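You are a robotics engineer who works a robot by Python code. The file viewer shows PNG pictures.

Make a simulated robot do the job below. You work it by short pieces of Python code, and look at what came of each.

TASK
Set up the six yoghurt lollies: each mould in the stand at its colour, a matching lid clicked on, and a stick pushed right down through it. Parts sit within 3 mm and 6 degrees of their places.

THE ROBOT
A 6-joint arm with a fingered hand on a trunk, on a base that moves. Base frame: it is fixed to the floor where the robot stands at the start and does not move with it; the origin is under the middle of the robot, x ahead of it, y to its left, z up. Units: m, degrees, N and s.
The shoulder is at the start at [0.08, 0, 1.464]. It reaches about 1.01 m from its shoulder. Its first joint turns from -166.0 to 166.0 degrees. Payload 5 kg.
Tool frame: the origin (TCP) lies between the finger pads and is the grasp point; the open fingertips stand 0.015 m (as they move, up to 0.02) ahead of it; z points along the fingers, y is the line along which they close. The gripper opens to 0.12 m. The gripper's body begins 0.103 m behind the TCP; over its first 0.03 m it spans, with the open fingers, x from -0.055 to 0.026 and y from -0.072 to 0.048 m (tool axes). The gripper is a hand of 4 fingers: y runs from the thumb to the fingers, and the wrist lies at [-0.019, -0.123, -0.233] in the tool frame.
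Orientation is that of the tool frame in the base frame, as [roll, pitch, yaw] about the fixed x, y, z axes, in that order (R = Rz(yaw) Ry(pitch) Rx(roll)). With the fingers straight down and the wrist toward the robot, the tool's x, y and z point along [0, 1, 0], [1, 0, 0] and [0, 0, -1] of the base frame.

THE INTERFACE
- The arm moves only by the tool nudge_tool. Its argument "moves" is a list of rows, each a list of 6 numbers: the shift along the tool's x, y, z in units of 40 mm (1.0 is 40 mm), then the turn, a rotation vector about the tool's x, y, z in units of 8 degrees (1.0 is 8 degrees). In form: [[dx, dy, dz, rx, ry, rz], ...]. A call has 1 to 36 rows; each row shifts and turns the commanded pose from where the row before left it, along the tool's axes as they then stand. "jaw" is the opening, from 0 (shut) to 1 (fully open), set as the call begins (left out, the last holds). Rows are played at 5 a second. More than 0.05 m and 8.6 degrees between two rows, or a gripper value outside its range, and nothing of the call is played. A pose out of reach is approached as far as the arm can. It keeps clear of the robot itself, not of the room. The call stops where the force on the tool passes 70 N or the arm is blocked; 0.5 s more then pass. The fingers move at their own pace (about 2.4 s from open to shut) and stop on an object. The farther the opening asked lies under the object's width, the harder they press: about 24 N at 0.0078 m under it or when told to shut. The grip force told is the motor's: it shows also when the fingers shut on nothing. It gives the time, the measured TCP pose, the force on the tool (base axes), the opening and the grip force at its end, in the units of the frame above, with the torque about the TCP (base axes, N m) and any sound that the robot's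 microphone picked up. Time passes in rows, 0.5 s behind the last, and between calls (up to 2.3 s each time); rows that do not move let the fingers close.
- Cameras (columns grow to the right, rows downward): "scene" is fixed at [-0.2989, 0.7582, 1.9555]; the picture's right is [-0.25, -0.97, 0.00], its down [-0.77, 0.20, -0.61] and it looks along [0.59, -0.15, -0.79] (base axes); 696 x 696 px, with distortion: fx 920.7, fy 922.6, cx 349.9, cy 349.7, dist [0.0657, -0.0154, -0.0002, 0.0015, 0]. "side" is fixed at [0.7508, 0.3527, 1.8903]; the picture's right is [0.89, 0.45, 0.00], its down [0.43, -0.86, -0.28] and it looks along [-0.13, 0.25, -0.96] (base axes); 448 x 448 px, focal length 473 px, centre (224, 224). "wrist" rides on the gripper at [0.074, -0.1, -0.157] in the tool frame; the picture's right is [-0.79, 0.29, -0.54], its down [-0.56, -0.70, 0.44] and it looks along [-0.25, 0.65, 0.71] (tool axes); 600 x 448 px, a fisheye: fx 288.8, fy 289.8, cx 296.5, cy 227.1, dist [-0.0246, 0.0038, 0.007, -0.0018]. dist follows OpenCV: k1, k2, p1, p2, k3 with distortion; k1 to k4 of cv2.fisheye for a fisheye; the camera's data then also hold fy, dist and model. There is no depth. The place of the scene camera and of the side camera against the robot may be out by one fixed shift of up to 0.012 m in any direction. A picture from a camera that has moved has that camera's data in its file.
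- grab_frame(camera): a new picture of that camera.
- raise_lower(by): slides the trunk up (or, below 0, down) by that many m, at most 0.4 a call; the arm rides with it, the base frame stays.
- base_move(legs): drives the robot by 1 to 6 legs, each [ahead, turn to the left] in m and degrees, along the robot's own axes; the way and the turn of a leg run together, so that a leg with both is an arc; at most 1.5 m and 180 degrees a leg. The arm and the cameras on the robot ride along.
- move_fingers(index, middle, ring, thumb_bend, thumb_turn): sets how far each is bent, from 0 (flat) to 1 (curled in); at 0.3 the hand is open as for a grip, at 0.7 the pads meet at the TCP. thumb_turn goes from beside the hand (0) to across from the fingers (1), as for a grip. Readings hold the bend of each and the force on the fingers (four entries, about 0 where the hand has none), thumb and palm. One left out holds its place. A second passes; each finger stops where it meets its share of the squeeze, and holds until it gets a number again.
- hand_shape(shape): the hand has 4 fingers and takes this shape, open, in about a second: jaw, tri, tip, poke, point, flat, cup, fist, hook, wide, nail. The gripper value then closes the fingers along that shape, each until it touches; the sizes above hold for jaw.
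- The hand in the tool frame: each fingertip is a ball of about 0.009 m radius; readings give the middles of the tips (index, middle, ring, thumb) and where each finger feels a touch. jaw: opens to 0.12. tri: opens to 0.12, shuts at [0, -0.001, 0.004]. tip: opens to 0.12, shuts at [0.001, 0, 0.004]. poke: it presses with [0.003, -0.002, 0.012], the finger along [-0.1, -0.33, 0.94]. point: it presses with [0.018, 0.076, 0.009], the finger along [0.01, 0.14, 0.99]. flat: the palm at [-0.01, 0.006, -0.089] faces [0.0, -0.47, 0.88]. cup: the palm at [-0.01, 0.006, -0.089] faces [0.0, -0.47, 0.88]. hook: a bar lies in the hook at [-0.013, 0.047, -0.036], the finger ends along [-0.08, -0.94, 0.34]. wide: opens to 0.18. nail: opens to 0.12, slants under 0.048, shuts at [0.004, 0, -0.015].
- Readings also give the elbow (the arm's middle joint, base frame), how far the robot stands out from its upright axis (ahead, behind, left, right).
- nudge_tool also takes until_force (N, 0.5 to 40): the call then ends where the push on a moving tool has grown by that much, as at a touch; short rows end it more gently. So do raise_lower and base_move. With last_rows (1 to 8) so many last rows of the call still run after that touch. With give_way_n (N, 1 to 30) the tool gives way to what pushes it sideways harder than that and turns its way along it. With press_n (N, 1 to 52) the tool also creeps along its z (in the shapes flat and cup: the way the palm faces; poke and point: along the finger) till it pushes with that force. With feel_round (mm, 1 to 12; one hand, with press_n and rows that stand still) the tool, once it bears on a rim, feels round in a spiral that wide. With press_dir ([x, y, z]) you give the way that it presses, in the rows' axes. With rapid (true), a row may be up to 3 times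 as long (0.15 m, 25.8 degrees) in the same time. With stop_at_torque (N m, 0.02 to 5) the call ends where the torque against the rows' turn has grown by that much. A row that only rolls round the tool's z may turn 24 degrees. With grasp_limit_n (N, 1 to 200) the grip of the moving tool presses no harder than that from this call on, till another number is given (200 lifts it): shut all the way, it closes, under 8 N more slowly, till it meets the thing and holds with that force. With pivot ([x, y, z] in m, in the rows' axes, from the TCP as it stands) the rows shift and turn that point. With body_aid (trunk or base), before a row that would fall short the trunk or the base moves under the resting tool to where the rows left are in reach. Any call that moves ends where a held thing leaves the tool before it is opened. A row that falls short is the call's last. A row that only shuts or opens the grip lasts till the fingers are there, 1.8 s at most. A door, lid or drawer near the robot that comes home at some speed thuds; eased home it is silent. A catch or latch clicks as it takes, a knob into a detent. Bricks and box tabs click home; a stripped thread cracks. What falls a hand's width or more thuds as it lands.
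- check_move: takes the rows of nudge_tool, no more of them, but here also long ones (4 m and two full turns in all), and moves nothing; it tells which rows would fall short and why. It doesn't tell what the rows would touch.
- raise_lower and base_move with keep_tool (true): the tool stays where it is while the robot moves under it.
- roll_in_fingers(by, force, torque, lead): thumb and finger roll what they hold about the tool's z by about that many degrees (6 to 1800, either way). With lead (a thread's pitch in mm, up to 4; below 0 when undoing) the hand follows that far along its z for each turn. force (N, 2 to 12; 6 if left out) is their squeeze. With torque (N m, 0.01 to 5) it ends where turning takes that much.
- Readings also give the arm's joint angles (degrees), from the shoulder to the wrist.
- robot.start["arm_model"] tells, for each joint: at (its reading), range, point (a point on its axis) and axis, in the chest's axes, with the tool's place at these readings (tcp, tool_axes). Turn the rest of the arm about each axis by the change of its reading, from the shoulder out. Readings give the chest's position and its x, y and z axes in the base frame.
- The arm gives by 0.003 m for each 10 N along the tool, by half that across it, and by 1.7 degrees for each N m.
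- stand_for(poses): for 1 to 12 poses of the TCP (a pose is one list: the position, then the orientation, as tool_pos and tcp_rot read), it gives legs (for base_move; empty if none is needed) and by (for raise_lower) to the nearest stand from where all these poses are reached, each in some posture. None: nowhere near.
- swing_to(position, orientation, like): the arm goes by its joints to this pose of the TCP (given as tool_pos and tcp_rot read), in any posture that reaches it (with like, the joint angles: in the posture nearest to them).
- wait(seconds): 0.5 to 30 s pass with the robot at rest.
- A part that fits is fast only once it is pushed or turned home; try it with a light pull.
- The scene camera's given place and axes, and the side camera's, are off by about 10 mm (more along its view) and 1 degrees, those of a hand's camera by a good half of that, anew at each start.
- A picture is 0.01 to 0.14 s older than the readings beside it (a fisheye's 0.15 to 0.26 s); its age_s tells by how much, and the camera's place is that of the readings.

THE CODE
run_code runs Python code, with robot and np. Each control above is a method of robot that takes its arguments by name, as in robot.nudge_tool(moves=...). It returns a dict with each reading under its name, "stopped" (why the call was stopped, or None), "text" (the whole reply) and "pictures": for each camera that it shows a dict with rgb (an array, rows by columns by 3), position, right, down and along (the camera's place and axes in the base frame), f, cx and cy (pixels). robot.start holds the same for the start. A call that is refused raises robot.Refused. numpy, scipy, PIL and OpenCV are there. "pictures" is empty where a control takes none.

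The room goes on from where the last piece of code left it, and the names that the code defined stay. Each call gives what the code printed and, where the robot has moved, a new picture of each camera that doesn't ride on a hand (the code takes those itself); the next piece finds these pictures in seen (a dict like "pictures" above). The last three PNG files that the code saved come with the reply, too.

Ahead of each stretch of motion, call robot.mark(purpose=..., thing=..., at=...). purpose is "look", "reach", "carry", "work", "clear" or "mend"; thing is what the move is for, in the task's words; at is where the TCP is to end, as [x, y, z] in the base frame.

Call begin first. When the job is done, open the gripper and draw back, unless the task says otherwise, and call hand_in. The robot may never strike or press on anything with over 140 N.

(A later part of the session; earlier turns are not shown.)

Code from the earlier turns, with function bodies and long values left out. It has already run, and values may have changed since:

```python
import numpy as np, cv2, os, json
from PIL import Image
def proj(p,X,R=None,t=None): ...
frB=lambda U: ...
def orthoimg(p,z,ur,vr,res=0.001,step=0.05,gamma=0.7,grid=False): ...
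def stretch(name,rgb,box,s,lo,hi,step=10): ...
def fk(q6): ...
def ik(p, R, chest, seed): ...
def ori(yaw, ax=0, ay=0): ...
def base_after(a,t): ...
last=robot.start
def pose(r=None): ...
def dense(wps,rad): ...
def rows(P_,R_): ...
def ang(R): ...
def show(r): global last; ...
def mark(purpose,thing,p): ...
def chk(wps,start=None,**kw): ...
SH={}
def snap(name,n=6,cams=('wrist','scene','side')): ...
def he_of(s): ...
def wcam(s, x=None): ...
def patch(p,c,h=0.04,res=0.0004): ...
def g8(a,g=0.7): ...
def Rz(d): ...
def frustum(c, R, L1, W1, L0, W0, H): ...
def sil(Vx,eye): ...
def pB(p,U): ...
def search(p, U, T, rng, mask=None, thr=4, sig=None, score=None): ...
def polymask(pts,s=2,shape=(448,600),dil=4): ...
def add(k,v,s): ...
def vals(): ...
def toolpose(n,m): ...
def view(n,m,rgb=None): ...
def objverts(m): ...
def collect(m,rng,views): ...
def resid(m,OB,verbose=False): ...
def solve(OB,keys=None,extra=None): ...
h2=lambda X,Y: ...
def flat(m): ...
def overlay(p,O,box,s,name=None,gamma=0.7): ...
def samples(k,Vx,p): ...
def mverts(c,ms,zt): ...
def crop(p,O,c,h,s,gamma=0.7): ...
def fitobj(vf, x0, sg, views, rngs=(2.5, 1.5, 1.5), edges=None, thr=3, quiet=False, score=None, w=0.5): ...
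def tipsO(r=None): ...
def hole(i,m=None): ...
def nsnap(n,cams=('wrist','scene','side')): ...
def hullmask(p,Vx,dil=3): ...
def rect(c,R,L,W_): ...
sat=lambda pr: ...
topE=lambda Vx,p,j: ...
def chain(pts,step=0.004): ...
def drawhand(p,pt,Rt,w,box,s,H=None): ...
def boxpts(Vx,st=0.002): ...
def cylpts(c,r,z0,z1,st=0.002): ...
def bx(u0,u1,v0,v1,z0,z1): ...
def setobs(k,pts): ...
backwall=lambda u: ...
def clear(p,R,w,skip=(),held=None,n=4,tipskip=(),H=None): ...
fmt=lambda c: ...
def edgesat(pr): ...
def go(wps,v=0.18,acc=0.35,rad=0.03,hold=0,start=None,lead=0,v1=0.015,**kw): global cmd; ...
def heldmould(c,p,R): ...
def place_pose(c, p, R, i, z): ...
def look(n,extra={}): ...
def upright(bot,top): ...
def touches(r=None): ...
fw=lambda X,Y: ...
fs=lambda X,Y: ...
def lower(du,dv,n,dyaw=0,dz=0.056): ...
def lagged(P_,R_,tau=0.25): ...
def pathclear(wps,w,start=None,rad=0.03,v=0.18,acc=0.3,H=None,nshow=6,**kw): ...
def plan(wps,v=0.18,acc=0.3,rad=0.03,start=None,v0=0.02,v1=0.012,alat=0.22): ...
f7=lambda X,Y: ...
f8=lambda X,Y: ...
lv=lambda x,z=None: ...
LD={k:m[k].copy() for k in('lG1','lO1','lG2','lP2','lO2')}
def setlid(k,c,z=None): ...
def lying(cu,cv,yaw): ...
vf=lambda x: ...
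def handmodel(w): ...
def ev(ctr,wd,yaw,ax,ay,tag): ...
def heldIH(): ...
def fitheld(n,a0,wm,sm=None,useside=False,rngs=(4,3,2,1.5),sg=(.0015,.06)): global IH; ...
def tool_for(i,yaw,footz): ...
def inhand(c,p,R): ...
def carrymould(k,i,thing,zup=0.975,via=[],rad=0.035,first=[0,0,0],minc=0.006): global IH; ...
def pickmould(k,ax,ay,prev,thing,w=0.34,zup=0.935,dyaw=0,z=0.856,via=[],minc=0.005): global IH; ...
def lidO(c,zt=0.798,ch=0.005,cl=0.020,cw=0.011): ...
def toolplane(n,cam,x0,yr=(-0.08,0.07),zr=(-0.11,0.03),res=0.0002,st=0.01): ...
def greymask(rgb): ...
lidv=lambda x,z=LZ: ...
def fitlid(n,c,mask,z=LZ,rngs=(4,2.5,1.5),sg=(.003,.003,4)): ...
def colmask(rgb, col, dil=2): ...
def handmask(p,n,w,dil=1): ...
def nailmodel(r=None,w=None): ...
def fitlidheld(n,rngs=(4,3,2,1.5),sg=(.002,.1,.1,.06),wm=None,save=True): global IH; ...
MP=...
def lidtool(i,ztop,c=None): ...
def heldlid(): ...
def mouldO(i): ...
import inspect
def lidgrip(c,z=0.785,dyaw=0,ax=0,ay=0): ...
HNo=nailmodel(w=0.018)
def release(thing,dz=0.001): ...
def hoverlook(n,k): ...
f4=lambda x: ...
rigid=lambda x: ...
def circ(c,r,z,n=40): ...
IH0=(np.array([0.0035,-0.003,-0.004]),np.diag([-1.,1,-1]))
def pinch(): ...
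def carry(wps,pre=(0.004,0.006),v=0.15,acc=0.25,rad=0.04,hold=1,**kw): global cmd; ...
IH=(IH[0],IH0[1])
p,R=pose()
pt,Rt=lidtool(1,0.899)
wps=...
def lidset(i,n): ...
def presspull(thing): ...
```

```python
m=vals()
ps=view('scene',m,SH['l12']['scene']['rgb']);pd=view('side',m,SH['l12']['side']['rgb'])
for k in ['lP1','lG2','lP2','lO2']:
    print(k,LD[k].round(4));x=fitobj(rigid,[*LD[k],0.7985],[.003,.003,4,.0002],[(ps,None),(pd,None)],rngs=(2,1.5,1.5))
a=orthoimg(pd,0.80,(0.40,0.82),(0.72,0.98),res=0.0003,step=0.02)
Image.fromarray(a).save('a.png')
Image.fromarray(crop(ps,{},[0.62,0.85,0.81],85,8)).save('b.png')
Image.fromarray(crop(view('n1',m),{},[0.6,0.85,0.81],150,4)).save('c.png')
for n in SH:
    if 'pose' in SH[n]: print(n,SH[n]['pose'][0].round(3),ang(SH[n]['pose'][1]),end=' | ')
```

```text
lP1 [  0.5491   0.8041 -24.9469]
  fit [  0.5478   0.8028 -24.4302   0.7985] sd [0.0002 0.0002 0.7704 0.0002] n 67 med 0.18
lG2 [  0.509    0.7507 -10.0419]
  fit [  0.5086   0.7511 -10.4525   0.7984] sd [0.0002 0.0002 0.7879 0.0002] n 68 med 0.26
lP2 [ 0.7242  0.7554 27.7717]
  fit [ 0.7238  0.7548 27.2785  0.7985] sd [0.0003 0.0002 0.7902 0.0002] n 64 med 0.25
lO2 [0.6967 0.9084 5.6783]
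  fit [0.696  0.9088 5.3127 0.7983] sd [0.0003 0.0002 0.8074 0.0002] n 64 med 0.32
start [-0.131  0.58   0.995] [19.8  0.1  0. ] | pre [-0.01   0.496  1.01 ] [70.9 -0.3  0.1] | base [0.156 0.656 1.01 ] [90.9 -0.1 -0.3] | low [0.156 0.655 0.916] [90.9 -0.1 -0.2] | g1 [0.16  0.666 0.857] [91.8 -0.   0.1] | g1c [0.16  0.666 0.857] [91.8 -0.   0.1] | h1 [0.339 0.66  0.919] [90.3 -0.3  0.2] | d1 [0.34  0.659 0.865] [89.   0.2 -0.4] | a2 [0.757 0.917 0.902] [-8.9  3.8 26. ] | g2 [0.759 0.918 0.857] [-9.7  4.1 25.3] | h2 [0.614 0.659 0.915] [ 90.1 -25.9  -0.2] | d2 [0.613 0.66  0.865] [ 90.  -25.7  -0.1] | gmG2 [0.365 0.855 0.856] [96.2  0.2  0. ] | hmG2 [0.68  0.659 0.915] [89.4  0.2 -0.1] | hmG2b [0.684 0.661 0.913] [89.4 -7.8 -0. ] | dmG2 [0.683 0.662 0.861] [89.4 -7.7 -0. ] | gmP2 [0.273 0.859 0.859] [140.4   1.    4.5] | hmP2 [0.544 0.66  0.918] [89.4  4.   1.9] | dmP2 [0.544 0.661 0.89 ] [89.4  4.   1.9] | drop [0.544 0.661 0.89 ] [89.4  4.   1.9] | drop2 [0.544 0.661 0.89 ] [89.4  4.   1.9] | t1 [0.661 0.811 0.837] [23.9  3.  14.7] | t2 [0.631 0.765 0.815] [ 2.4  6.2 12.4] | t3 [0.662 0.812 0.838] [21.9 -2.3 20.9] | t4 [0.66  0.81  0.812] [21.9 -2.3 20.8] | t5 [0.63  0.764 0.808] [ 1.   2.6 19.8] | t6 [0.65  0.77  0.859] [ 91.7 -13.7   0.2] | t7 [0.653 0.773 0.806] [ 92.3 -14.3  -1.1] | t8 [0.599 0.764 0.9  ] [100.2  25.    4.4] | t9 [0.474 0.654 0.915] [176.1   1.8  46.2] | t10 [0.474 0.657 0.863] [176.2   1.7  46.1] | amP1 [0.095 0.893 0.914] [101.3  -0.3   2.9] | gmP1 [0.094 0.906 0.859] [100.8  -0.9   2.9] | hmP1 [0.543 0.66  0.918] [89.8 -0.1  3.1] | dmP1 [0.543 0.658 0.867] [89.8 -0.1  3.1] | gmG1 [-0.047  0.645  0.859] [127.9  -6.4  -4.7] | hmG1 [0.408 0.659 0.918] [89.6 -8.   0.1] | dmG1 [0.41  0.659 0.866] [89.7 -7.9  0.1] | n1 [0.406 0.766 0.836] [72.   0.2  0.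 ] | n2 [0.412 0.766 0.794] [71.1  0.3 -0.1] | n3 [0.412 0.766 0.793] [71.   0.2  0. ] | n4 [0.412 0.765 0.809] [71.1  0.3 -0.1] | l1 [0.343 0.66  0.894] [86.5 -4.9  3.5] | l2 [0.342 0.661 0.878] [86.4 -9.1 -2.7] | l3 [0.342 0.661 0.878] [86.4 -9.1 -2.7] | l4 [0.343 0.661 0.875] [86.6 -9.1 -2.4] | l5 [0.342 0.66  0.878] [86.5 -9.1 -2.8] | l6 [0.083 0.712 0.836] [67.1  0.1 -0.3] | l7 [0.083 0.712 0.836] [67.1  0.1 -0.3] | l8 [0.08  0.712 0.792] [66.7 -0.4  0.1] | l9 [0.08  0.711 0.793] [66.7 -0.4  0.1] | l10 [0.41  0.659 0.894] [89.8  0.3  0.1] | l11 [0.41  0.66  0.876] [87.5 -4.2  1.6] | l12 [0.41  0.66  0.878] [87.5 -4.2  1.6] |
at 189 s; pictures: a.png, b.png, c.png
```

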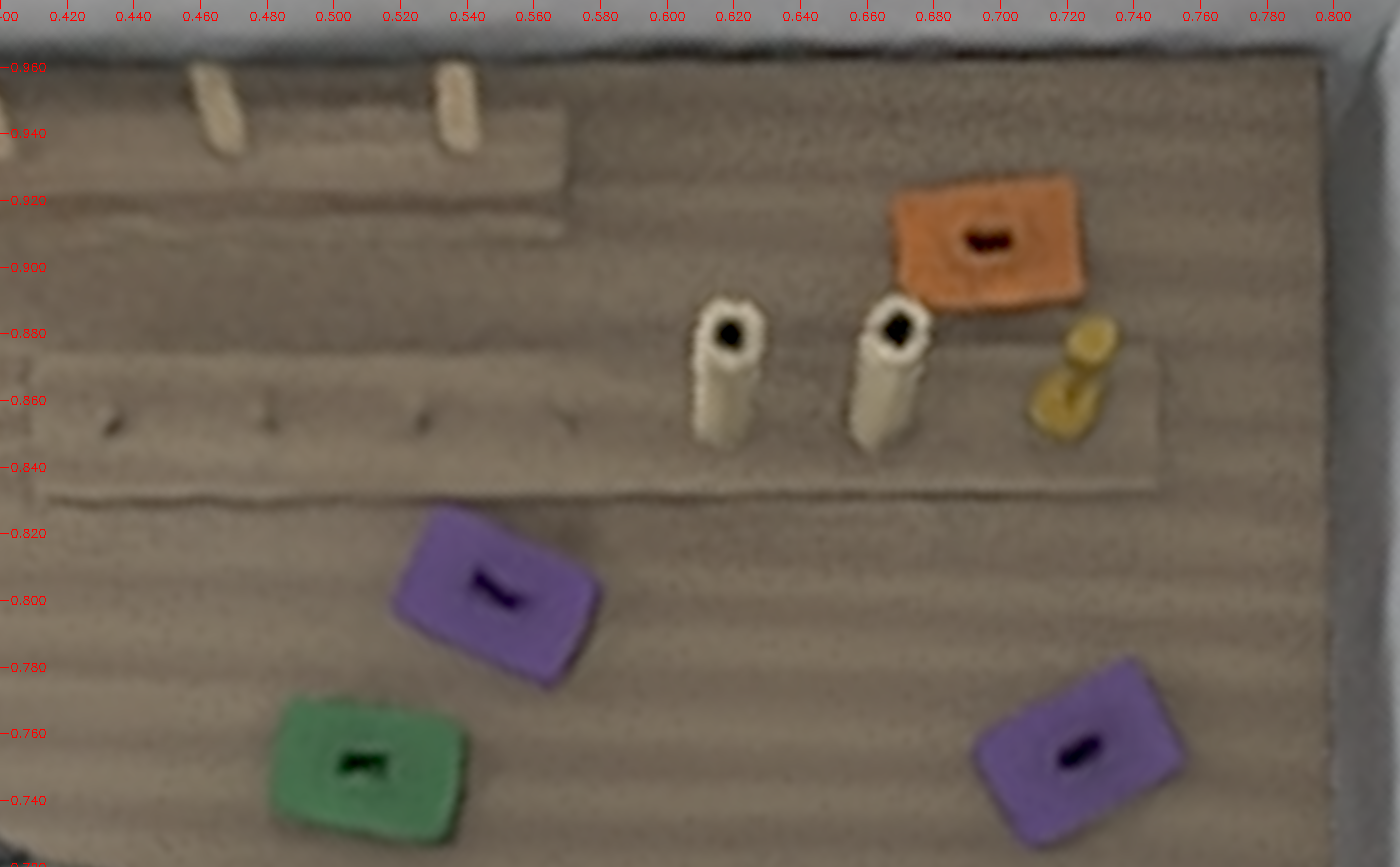

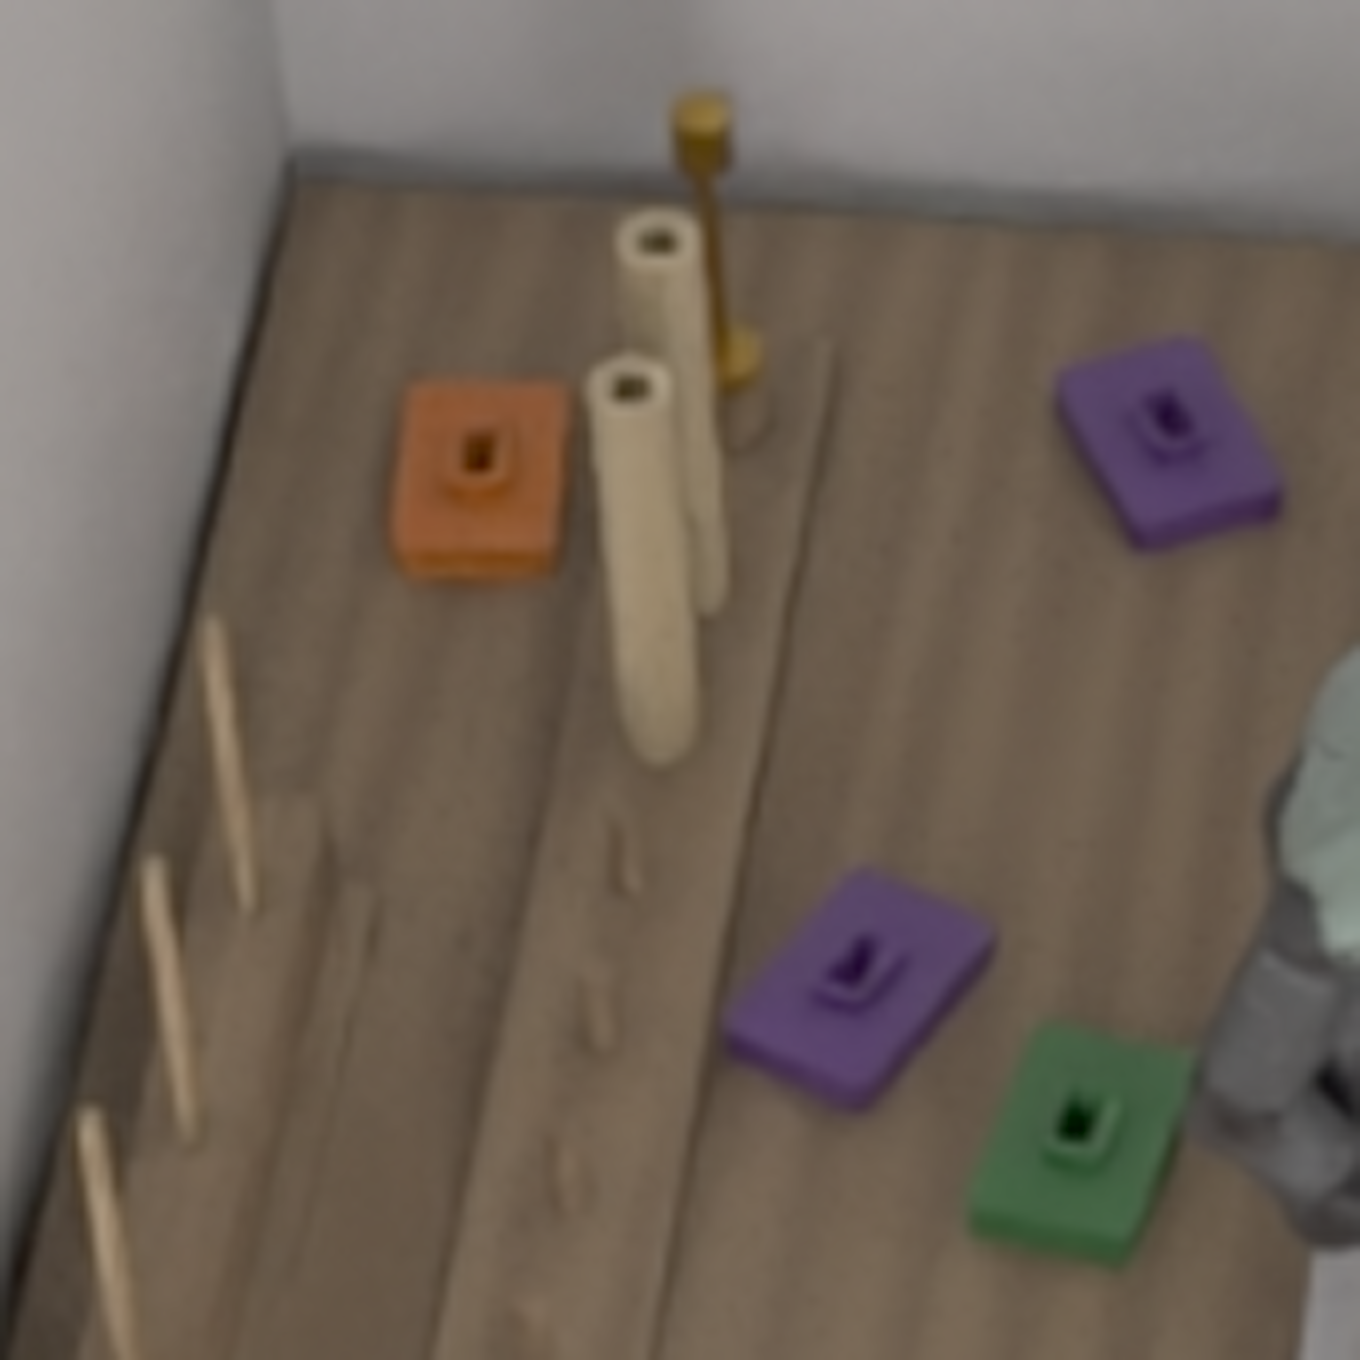

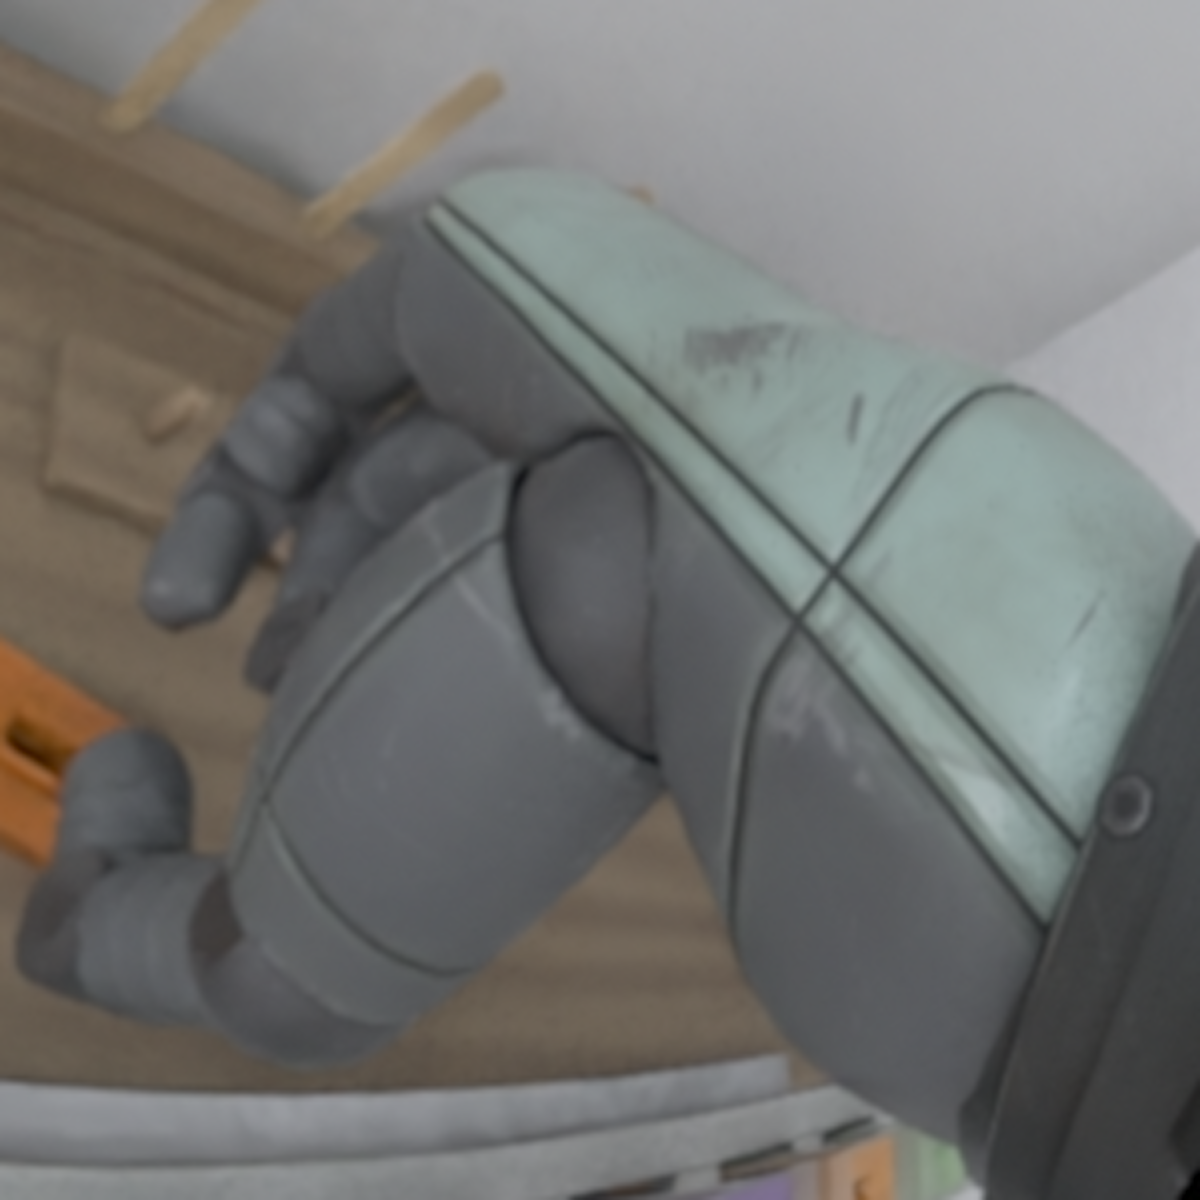

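```python
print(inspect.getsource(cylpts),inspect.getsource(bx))
for k,v in nailmodel(w=0.018).items(): print(k,len(v),v[:,:3].min(0).round(3),v[:,:3].max(0).round(3),v[:,3].min().round(4),v[:,3].max().round(4))
def cyl(c,r,z0,z1): return {'a%.3f%.3f%.3f'%(c[0],c[1],z):circ(c,r,z) for z in(z0,z1)}
O={}
for u in(0.434,0.480,0.526,0.5715): O.update(cyl([u,0.8545],0.003,0.7935,0.812))
O.update(cyl([0.617,0.856],0.009,0.7935,0.896));O.update(cyl([0.663,0.856],0.009,0.7935,0.896))
O.update(cyl([0.718,0.856],0.007,0.872,0.884));O.update(cyl([0.718,0.856],0.009,0.805,0.812))
O['board']=frustum(np.array([0.579,0.8545,0.7935]),Rz(0.5),.34,.044,.34,.044,.004)
ims=[]
for n,cc in(('t3',[0.56,0.855,0.81]),('t8',[0.56,0.855,0.81]),('t7',[0.6,0.855,0.82]),('g2',[0.68,0.86,0.83])):
    ims.append(crop(view(n,m),O,cc,90,4))
Image.fromarray(np.vstack([np.hstack(ims[:2]),np.hstack(ims[2:])])).save('a.png')
Image.fromarray(np.hstack([crop(ps,O,[0.62,0.85,0.83],70,6),crop(pd,O,[0.62,0.85,0.83],60,7)])).save('b.png')
```

```text
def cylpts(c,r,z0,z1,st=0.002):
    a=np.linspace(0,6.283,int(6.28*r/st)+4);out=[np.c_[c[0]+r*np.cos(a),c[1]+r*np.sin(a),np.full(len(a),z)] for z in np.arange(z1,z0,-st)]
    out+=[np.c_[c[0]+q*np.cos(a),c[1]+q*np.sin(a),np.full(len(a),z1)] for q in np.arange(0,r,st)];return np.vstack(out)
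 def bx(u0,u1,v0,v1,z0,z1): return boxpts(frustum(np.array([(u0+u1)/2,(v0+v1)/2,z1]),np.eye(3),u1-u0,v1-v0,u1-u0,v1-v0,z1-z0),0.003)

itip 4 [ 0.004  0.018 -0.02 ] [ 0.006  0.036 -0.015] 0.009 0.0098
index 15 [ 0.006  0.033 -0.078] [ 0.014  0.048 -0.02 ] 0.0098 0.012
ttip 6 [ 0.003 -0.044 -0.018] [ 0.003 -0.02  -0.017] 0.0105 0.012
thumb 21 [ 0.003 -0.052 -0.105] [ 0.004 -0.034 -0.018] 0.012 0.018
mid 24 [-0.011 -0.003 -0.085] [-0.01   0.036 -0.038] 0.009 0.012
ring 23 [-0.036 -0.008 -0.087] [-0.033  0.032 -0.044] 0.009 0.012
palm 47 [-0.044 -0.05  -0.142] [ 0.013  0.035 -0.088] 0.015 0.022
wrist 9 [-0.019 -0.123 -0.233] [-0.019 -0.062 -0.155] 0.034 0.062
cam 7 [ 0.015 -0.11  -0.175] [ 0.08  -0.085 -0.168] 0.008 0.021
at 189 s; pictures: a.png, b.png
```

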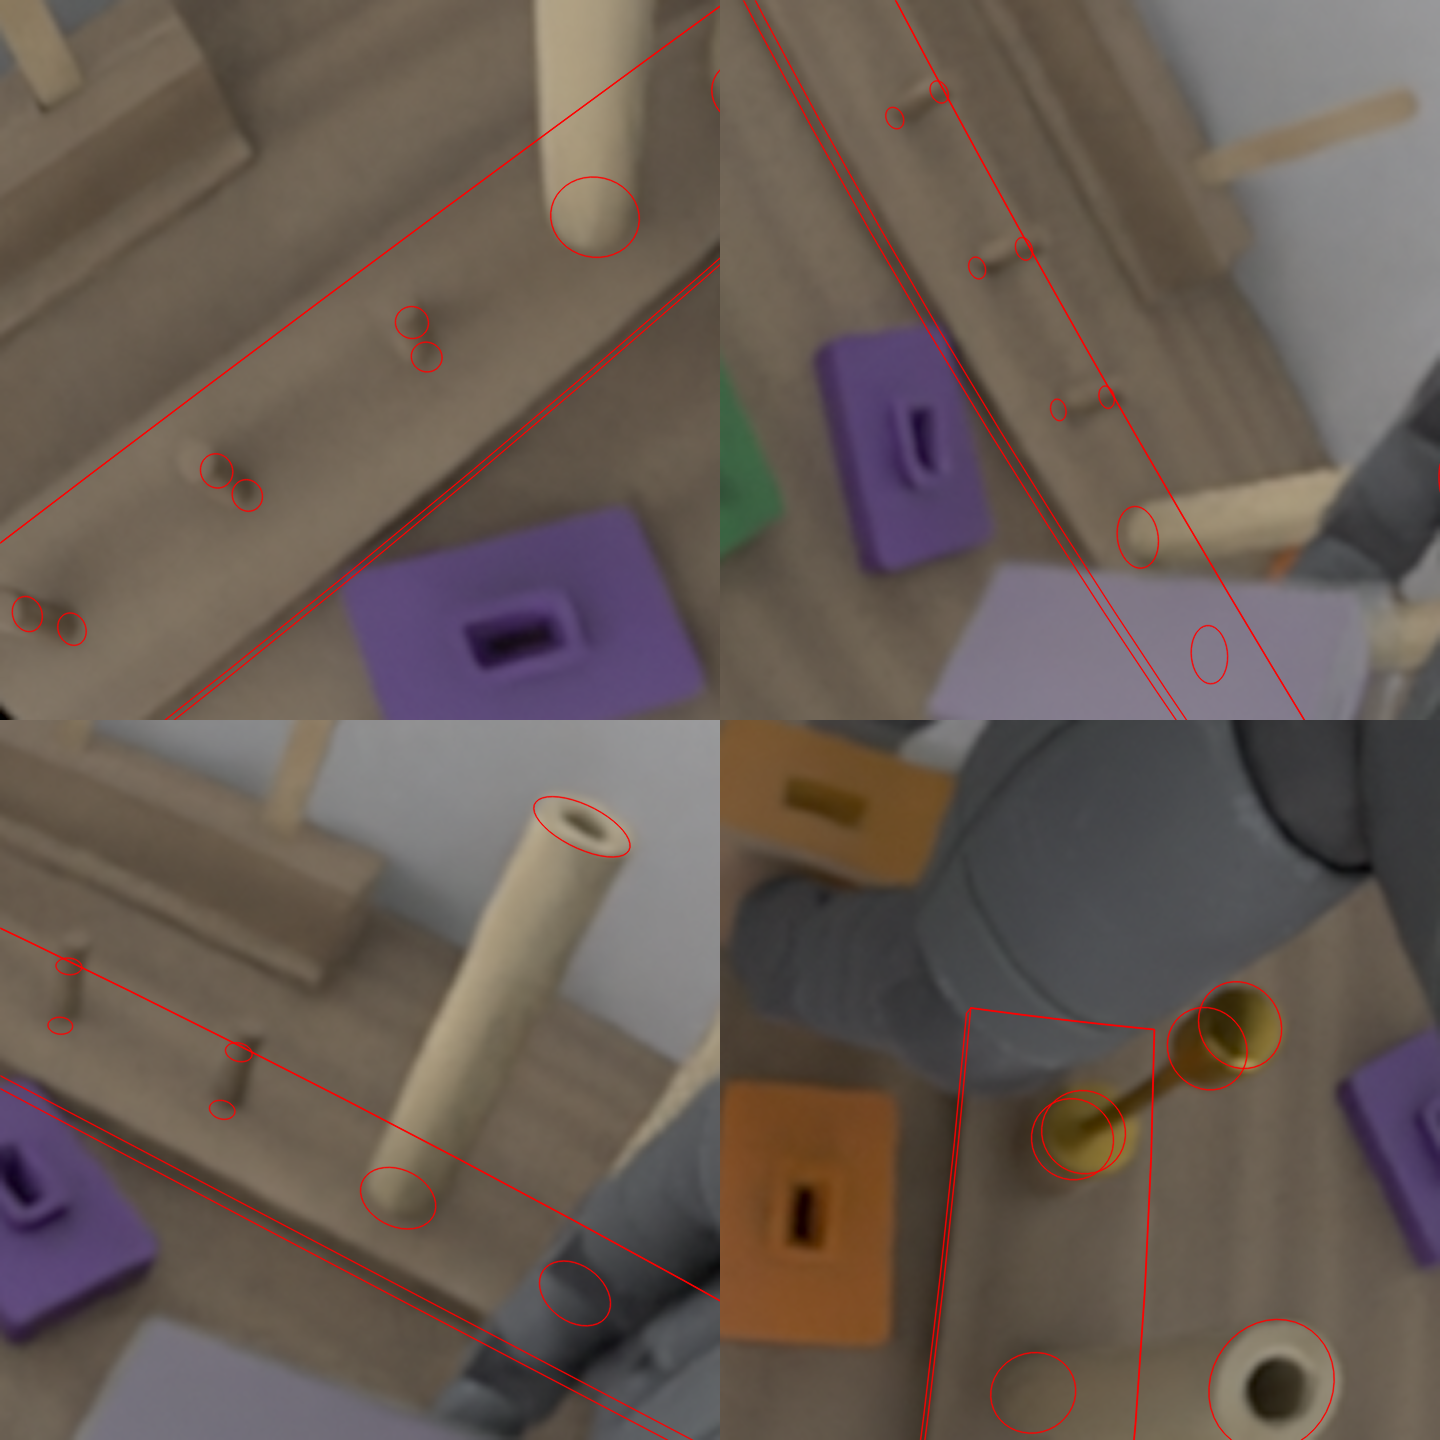

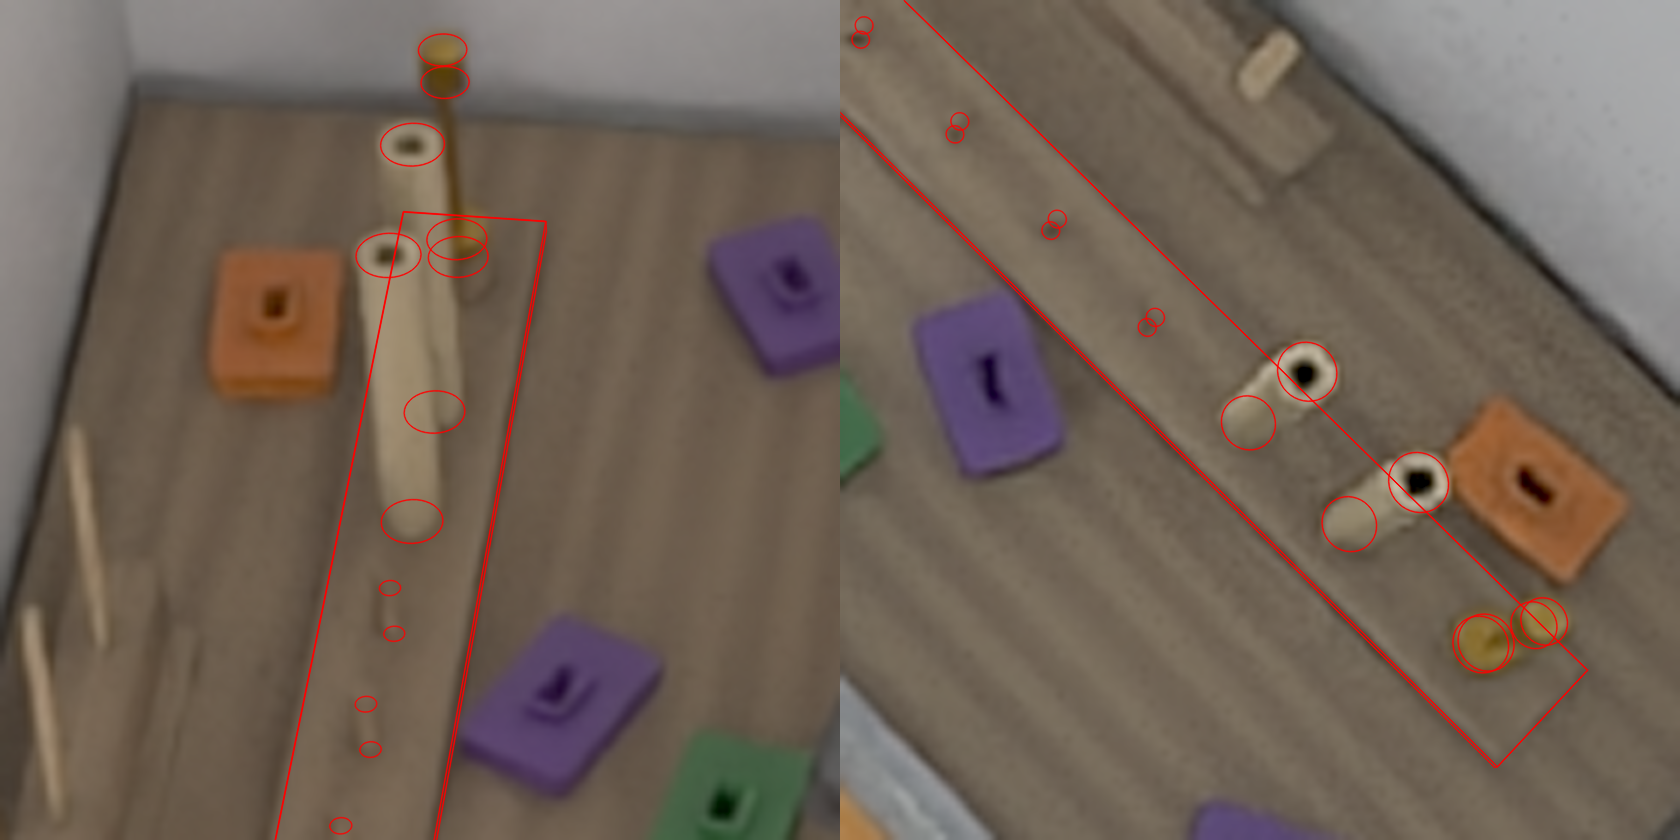

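```python
setobs('board',bx(0.408,0.75,0.832,0.877,0.789,0.796))
setobs('pegs',np.vstack([cylpts([u,0.855],0.003,0.795,0.818,0.0015) for u in(0.434,0.480,0.526,0.5715)]))
setobs('gold',np.vstack([cylpts([0.718,0.856],0.007,0.869,0.8845,.0015),cylpts([0.718,0.856],0.0022,0.81,0.87,.0015),cylpts([0.718,0.856],0.0098,0.795,0.816,.0015)]))
LD['lP1']=np.array([0.548,0.803,-24.5]);LD['lG2']=np.array([0.5087,0.751,-10.2]);LD['lP2']=np.array([0.724,0.755,27.4]);LD['lO2']=np.array([0.6963,0.9087,5.5])
for k in('lP1','lG2','lP2','lO2'): setlid(k,LD[k])
NCz=np.array([0.0036,-0.0014,-0.0045])
def lidg(c,dyaw=0,ax=0,ay=0,z=0.7985,dx=0):
    # pose at which the nails stand on the lid's top
    Rg=ori(c[2]+90+dyaw,ax,ay);tipc=np.array([0.0036,-0.0014,-0.0153])
    return np.array([c[0],c[1],z+0.0103])+Rz(c[2])@[dx,0,0]-Rg@tipc,Rg
def scan(k,dyaws,axs,ays,w=0.018,dxs=(0,),n=8):
    H=nailmodel(w=w);out=[]
    for dy in dyaws:
        for ax in axs:
            for ay in ays:
              for dx in dxs:
                p,R=lidg(LD[k],dy,ax,ay,dx=dx);cl=[c for c in clear(p,R,w,skip=(k,),H=H,n=8) if c[2]!='table']
                out.append((cl[0][0],dy,ax,ay,dx,fmt(cl[:4])))
    out.sort(reverse=True)
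    for o in out[:n]: print(o[1:])
    return out
for k in('lP1','lG2','lP2'):
    p,R=lidg(LD[k]);print(k,p.round(4),fmt(clear(p,R,0.018,skip=(k,),H=HNo,n=6)))
scan('lP1',(-15,-10,-5,0,5,10,15),(0,3),(0,10));print()
o=scan('lO2',(-20,-15,-10,-5,0,5,10),(-4,0,4),(-20,-10,-5,0,5,10,20),w=0.016,n=12)
```

```text
lP1 [0.5519 0.8028 0.7935] thumb/lG2 -0 ttip/lG2 -0 index/pegs 2 itip/board 6 itip/pegs 7 index/board 8
lG2 [0.5125 0.7517 0.7935] thumb/stand 3 ttip/stand 7 index/lP1 7 itip/lP1 7 thumb/table 10 index/table 14
lP2 [0.7266 0.7579 0.7935] wrist/endwall -41 thumb/table 10 index/table 14 palm/endwall 19 thumb/stand 20 ttip/stand 20
(15, 0, 0, 0, 'thumb/lG2 0 ttip/lG2 0 itip/board 5 index/board 8')
(15, 0, 10, 0, 'thumb/lG2 0 ttip/lG2 0 itip/board 5 index/board 7')
(-15, 0, 10, 0, 'thumb/lG2 -0 ttip/lG2 -0 index/pegs 1 itip/board 6')
(-15, 0, 0, 0, 'thumb/lG2 -0 ttip/lG2 -0 index/pegs 3 itip/board 7')
(-10, 0, 10, 0, 'thumb/lG2 -0 ttip/lG2 -0 index/pegs 0 itip/board 6')
(10, 0, 10, 0, 'thumb/lG2 -0 ttip/lG2 -0 itip/board 5 index/board 7')
(0, 0, 10, 0, 'thumb/lG2 -0 ttip/lG2 -0 index/pegs 2 itip/board 6')
(-5, 0, 10, 0, 'thumb/lG2 -0 ttip/lG2 -0 index/pegs 1 itip/board 6')

(-20, -4, -5, 0, 'thumb/tube2 3 thumb/gold 4 index/backwall 4 ttip/tube2 6')
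(-15, -4, 0, 0, 'index/backwall 3 thumb/tube2 3 ttip/board 6 thumb/gold 6')
(-10, -4, 0, 0, 'thumb/gold 3 index/backwall 3 ttip/gold 5 ttip/board 6')
(-5, -4, 5, 0, 'thumb/gold 2 ttip/gold 2 index/backwall 3 thumb/tube2 4')
(-20, 0, -5, 0, 'thumb/tube2 2 thumb/gold 3 thumb/board 3 ttip/board 3')
(-10, -4, 5, 0, 'thumb/tube2 2 index/backwall 3 thumb/gold 5 ttip/gold 5')
(-5, 0, 5, 0, 'thumb/gold 1 ttip/gold 2 thumb/tube2 3 thumb/board 4')
(-15, 0, 0, 0, 'thumb/tube2 1 thumb/board 4 ttip/board 4 index/backwall 5')
(-10, 0, 0, 0, 'thumb/gold 1 thumb/board 4 ttip/board 4 index/backwall 5')
(-5, 4, 5, 0, 'thumb/board 1 ttip/board 1 thumb/gold 1 ttip/gold 2')
(-15, -4, -5, 0, 'thumb/gold 1 index/backwall 3 ttip/board 6 thumb/board 6')
(-10, 4, 0, 0, 'thumb/gold 0 thumb/board 1 ttip/board 1 thumb/tube2 3')
at 189 s; pictures: none, as the robot has not moved
```

```python
def handov(n,cam,H,h,s,c=(0,-0.02,-0.06),keys=None):
    m=vals();pt,Rt=toolpose(n,m);p=view(n,m) if cam=='wrist' else view(cam,m,SH[n][cam]['rgb'])
    u=proj(p,pt+Rt@np.array(c))[0].round().astype(int);Hh,Ww=p['rgb'].shape[:2];u=np.clip(u,h,[Ww-h,Hh-h]);box=(u[0]-h,u[1]-h,u[0]+h,u[1]+h)
    a=overlay(p,{},box,s,None,0.6)
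    for k,S_ in H.items():
        if keys and k not in keys: continue
        mk=np.zeros(a.shape[:2],np.uint8)
        for x,y,z,r_ in S_:
            X=pt+Rt@[x,y,z];d=X-p['position'];D=np.linalg.norm(d);d/=D;e1=np.cross(d,[0.3,0.5,0.8]);e1/=np.linalg.norm(e1);e2=np.cross(d,e1);t=np.linspace(0,6.283,30)
            rr=r_/np.sqrt(1-(r_/D)**2);uv=proj(p,X+rr*(np.outer(np.cos(t),e1)+np.outer(np.sin(t),e2)))
            cv2.fillPoly(mk,[((uv-box[:2]+.5)*s).astype(np.int32)],1)
        cs,_=cv2.findContours(mk,cv2.RETR_EXTERNAL,cv2.CHAIN_APPROX_NONE);cv2.drawContours(a,cs,-1,(255,0,0) if k in('thumb','ttip') else (0,255,0) if k in('index','itip') else (0,120,255),1)
    return a
ks=('thumb','ttip','index','itip','palm')
Image.fromarray(np.hstack([handov('l10','scene',nailmodel(SH['l10']['r']),60,7,keys=ks),handov('l6','wrist',nailmodel(SH['l6']['r']),140,3,keys=ks[:4])])).save('a.png')
Image.fromarray(np.hstack([handov(n,'scene',handmodel(SH[n]['r']['grip_width']),60,7,keys=ks) for n in('t5','t10')])).save('b.png')
Image.fromarray(np.hstack([handov(n,'side',handmodel(SH[n]['r']['grip_width']),60,7,keys=ks) for n in('t9','gmP2')])).save('c.png')
```

```text
at 189 s; pictures: a.png, b.png, c.png
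```

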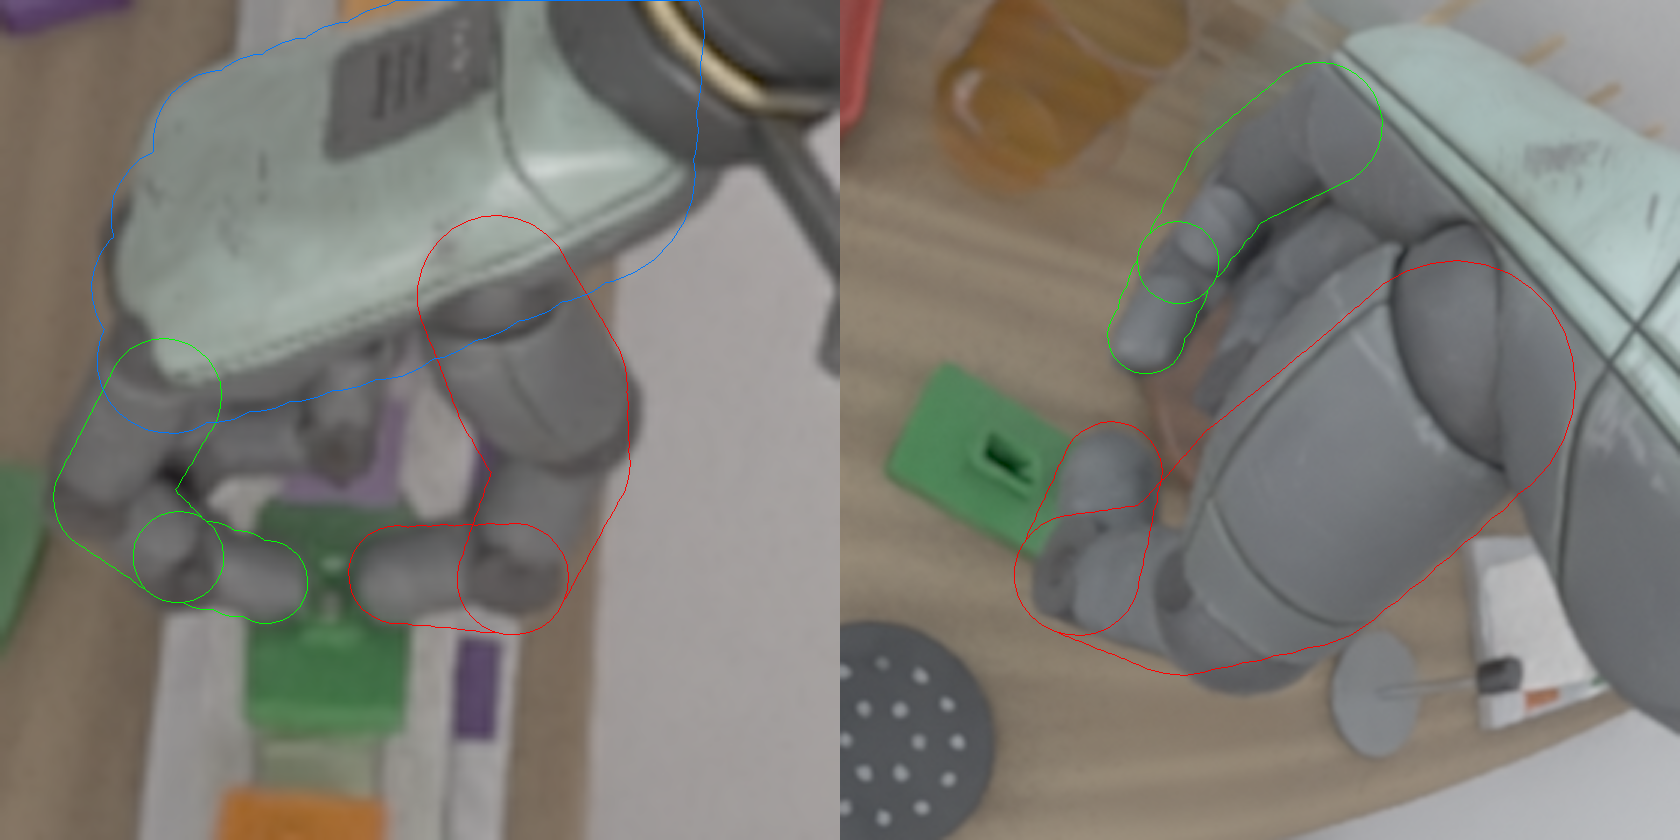

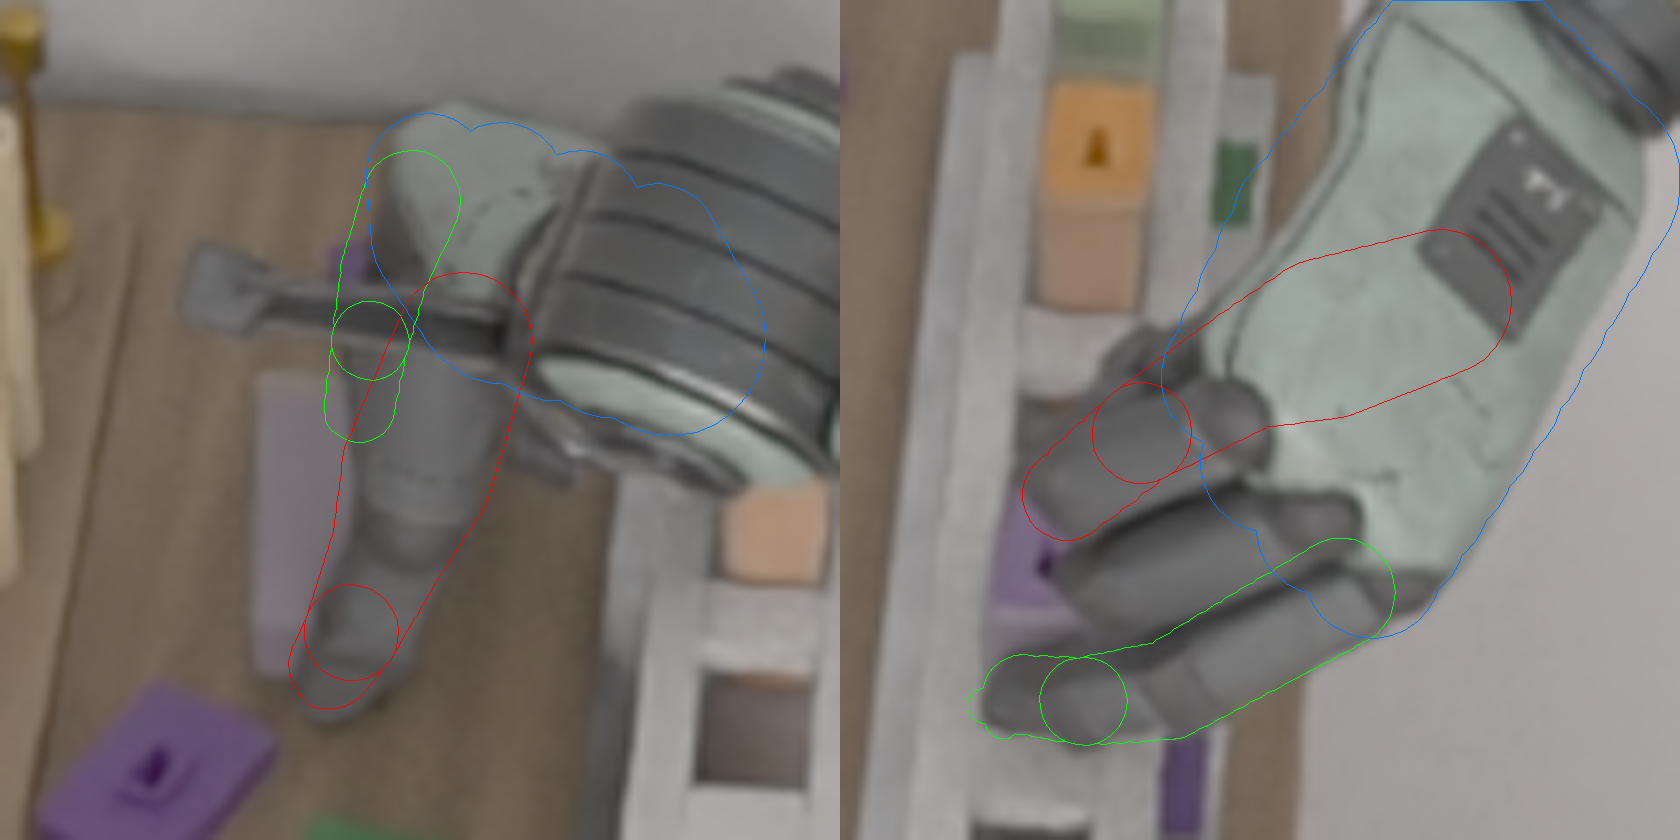

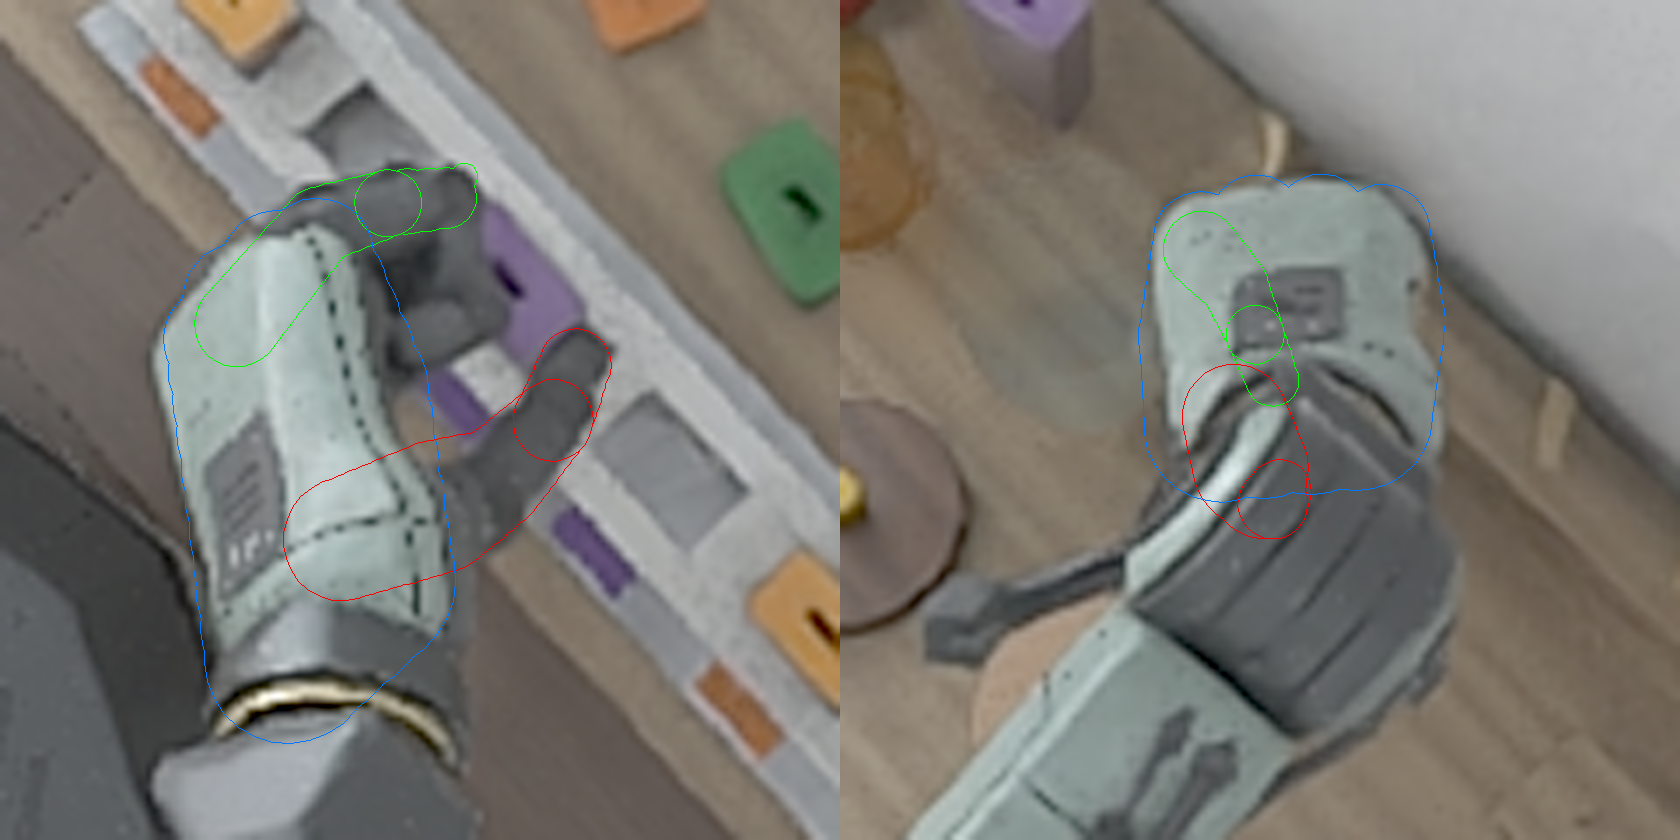

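```python
def tolid(k,thing,n,dyaw=0,ax=0,ay=0,prev=(),zup=0.035,dry=False):
    p,R=pose();g,Rg=lidg(LD[k],dyaw,ax,ay);hv=g+[0,0,0.042]
    wps=[(p+[0,0,zup],R),(np.array([hv[0],hv[1],p[2]+zup]),Rg),(hv,Rg)]
    cl=pathclear(wps,0.018,H=HNo,rad=0.04,skip=prev);print('at grasp',fmt(clear(g,Rg,0.018,H=HNo,skip=(k,),n=7)))
    if dry or cl<0.005: return
    mark('reach',thing,g);r=go(wps,rad=0.04,hold=1);return hoverlook(n,k)
tolid('lG2','green lid','l13',prev=('lG1','mG1'),dry=True)
r=release('green lid')
if max(r['finger forces'])<0.5: c=tolid('lG2','green lid','l13',prev=('lG1','mG1'))
```

```text
rows 12 path clearance: thumb/stand 16 thumb/mP2 18 thumb/mP1 23 ttip/lO1 32 ttip/mO1 38 thumb/table 91
at grasp thumb/stand 3 ttip/stand 7 index/lP1 7 itip/lP1 7 thumb/table 10 index/table 14 thumb/mP2 17
t 189.7 p [0.4107 0.6593 0.879 ] yaw,zu,zv [87.5 -4.2  1.6] F [-0.3  0.3 -0.9] w 0.0106 gf 0.1 ff [0.1, 0.0, 0.0, 0.0, 0.0, 0.0] stop None
   | joints allow a turn about the tool's z of: [70.0, -80.0]
rows 12 path clearance: thumb/stand 16 thumb/mP2 18 thumb/mP1 23 ttip/lO1 33 ttip/mO1 44 thumb/table 91
at grasp thumb/stand 3 ttip/stand 7 index/lP1 7 itip/lP1 7 thumb/table 10 index/table 14 thumb/mP2 17
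t 192.8 p [0.5118 0.7523 0.834 ] yaw,zu,zv [79.9 -0.  -0.2] F [ 0.2  0.2 -0.1] w 0.0195 gf 0.1 ff [0.0, 0.0, 0.0, 0.0, 0.0, 0.0] stop None
   | joints allow a turn about the tool's z of: [90.0, -100.0]
   rows 13 err mm [-0.6  0.5 -1.5] deg [ 0.2 -0.  -0.1] q [-34.1, 4.9, 0.0, 108.8, 3.5, -77.0, -5.5]
  fit [ 0.5094  0.7503 -9.6304] sd [0.0001 0.0001 0.4171] n 62 med 0.31
at 193 s; pictures: scene, side, a.png
```

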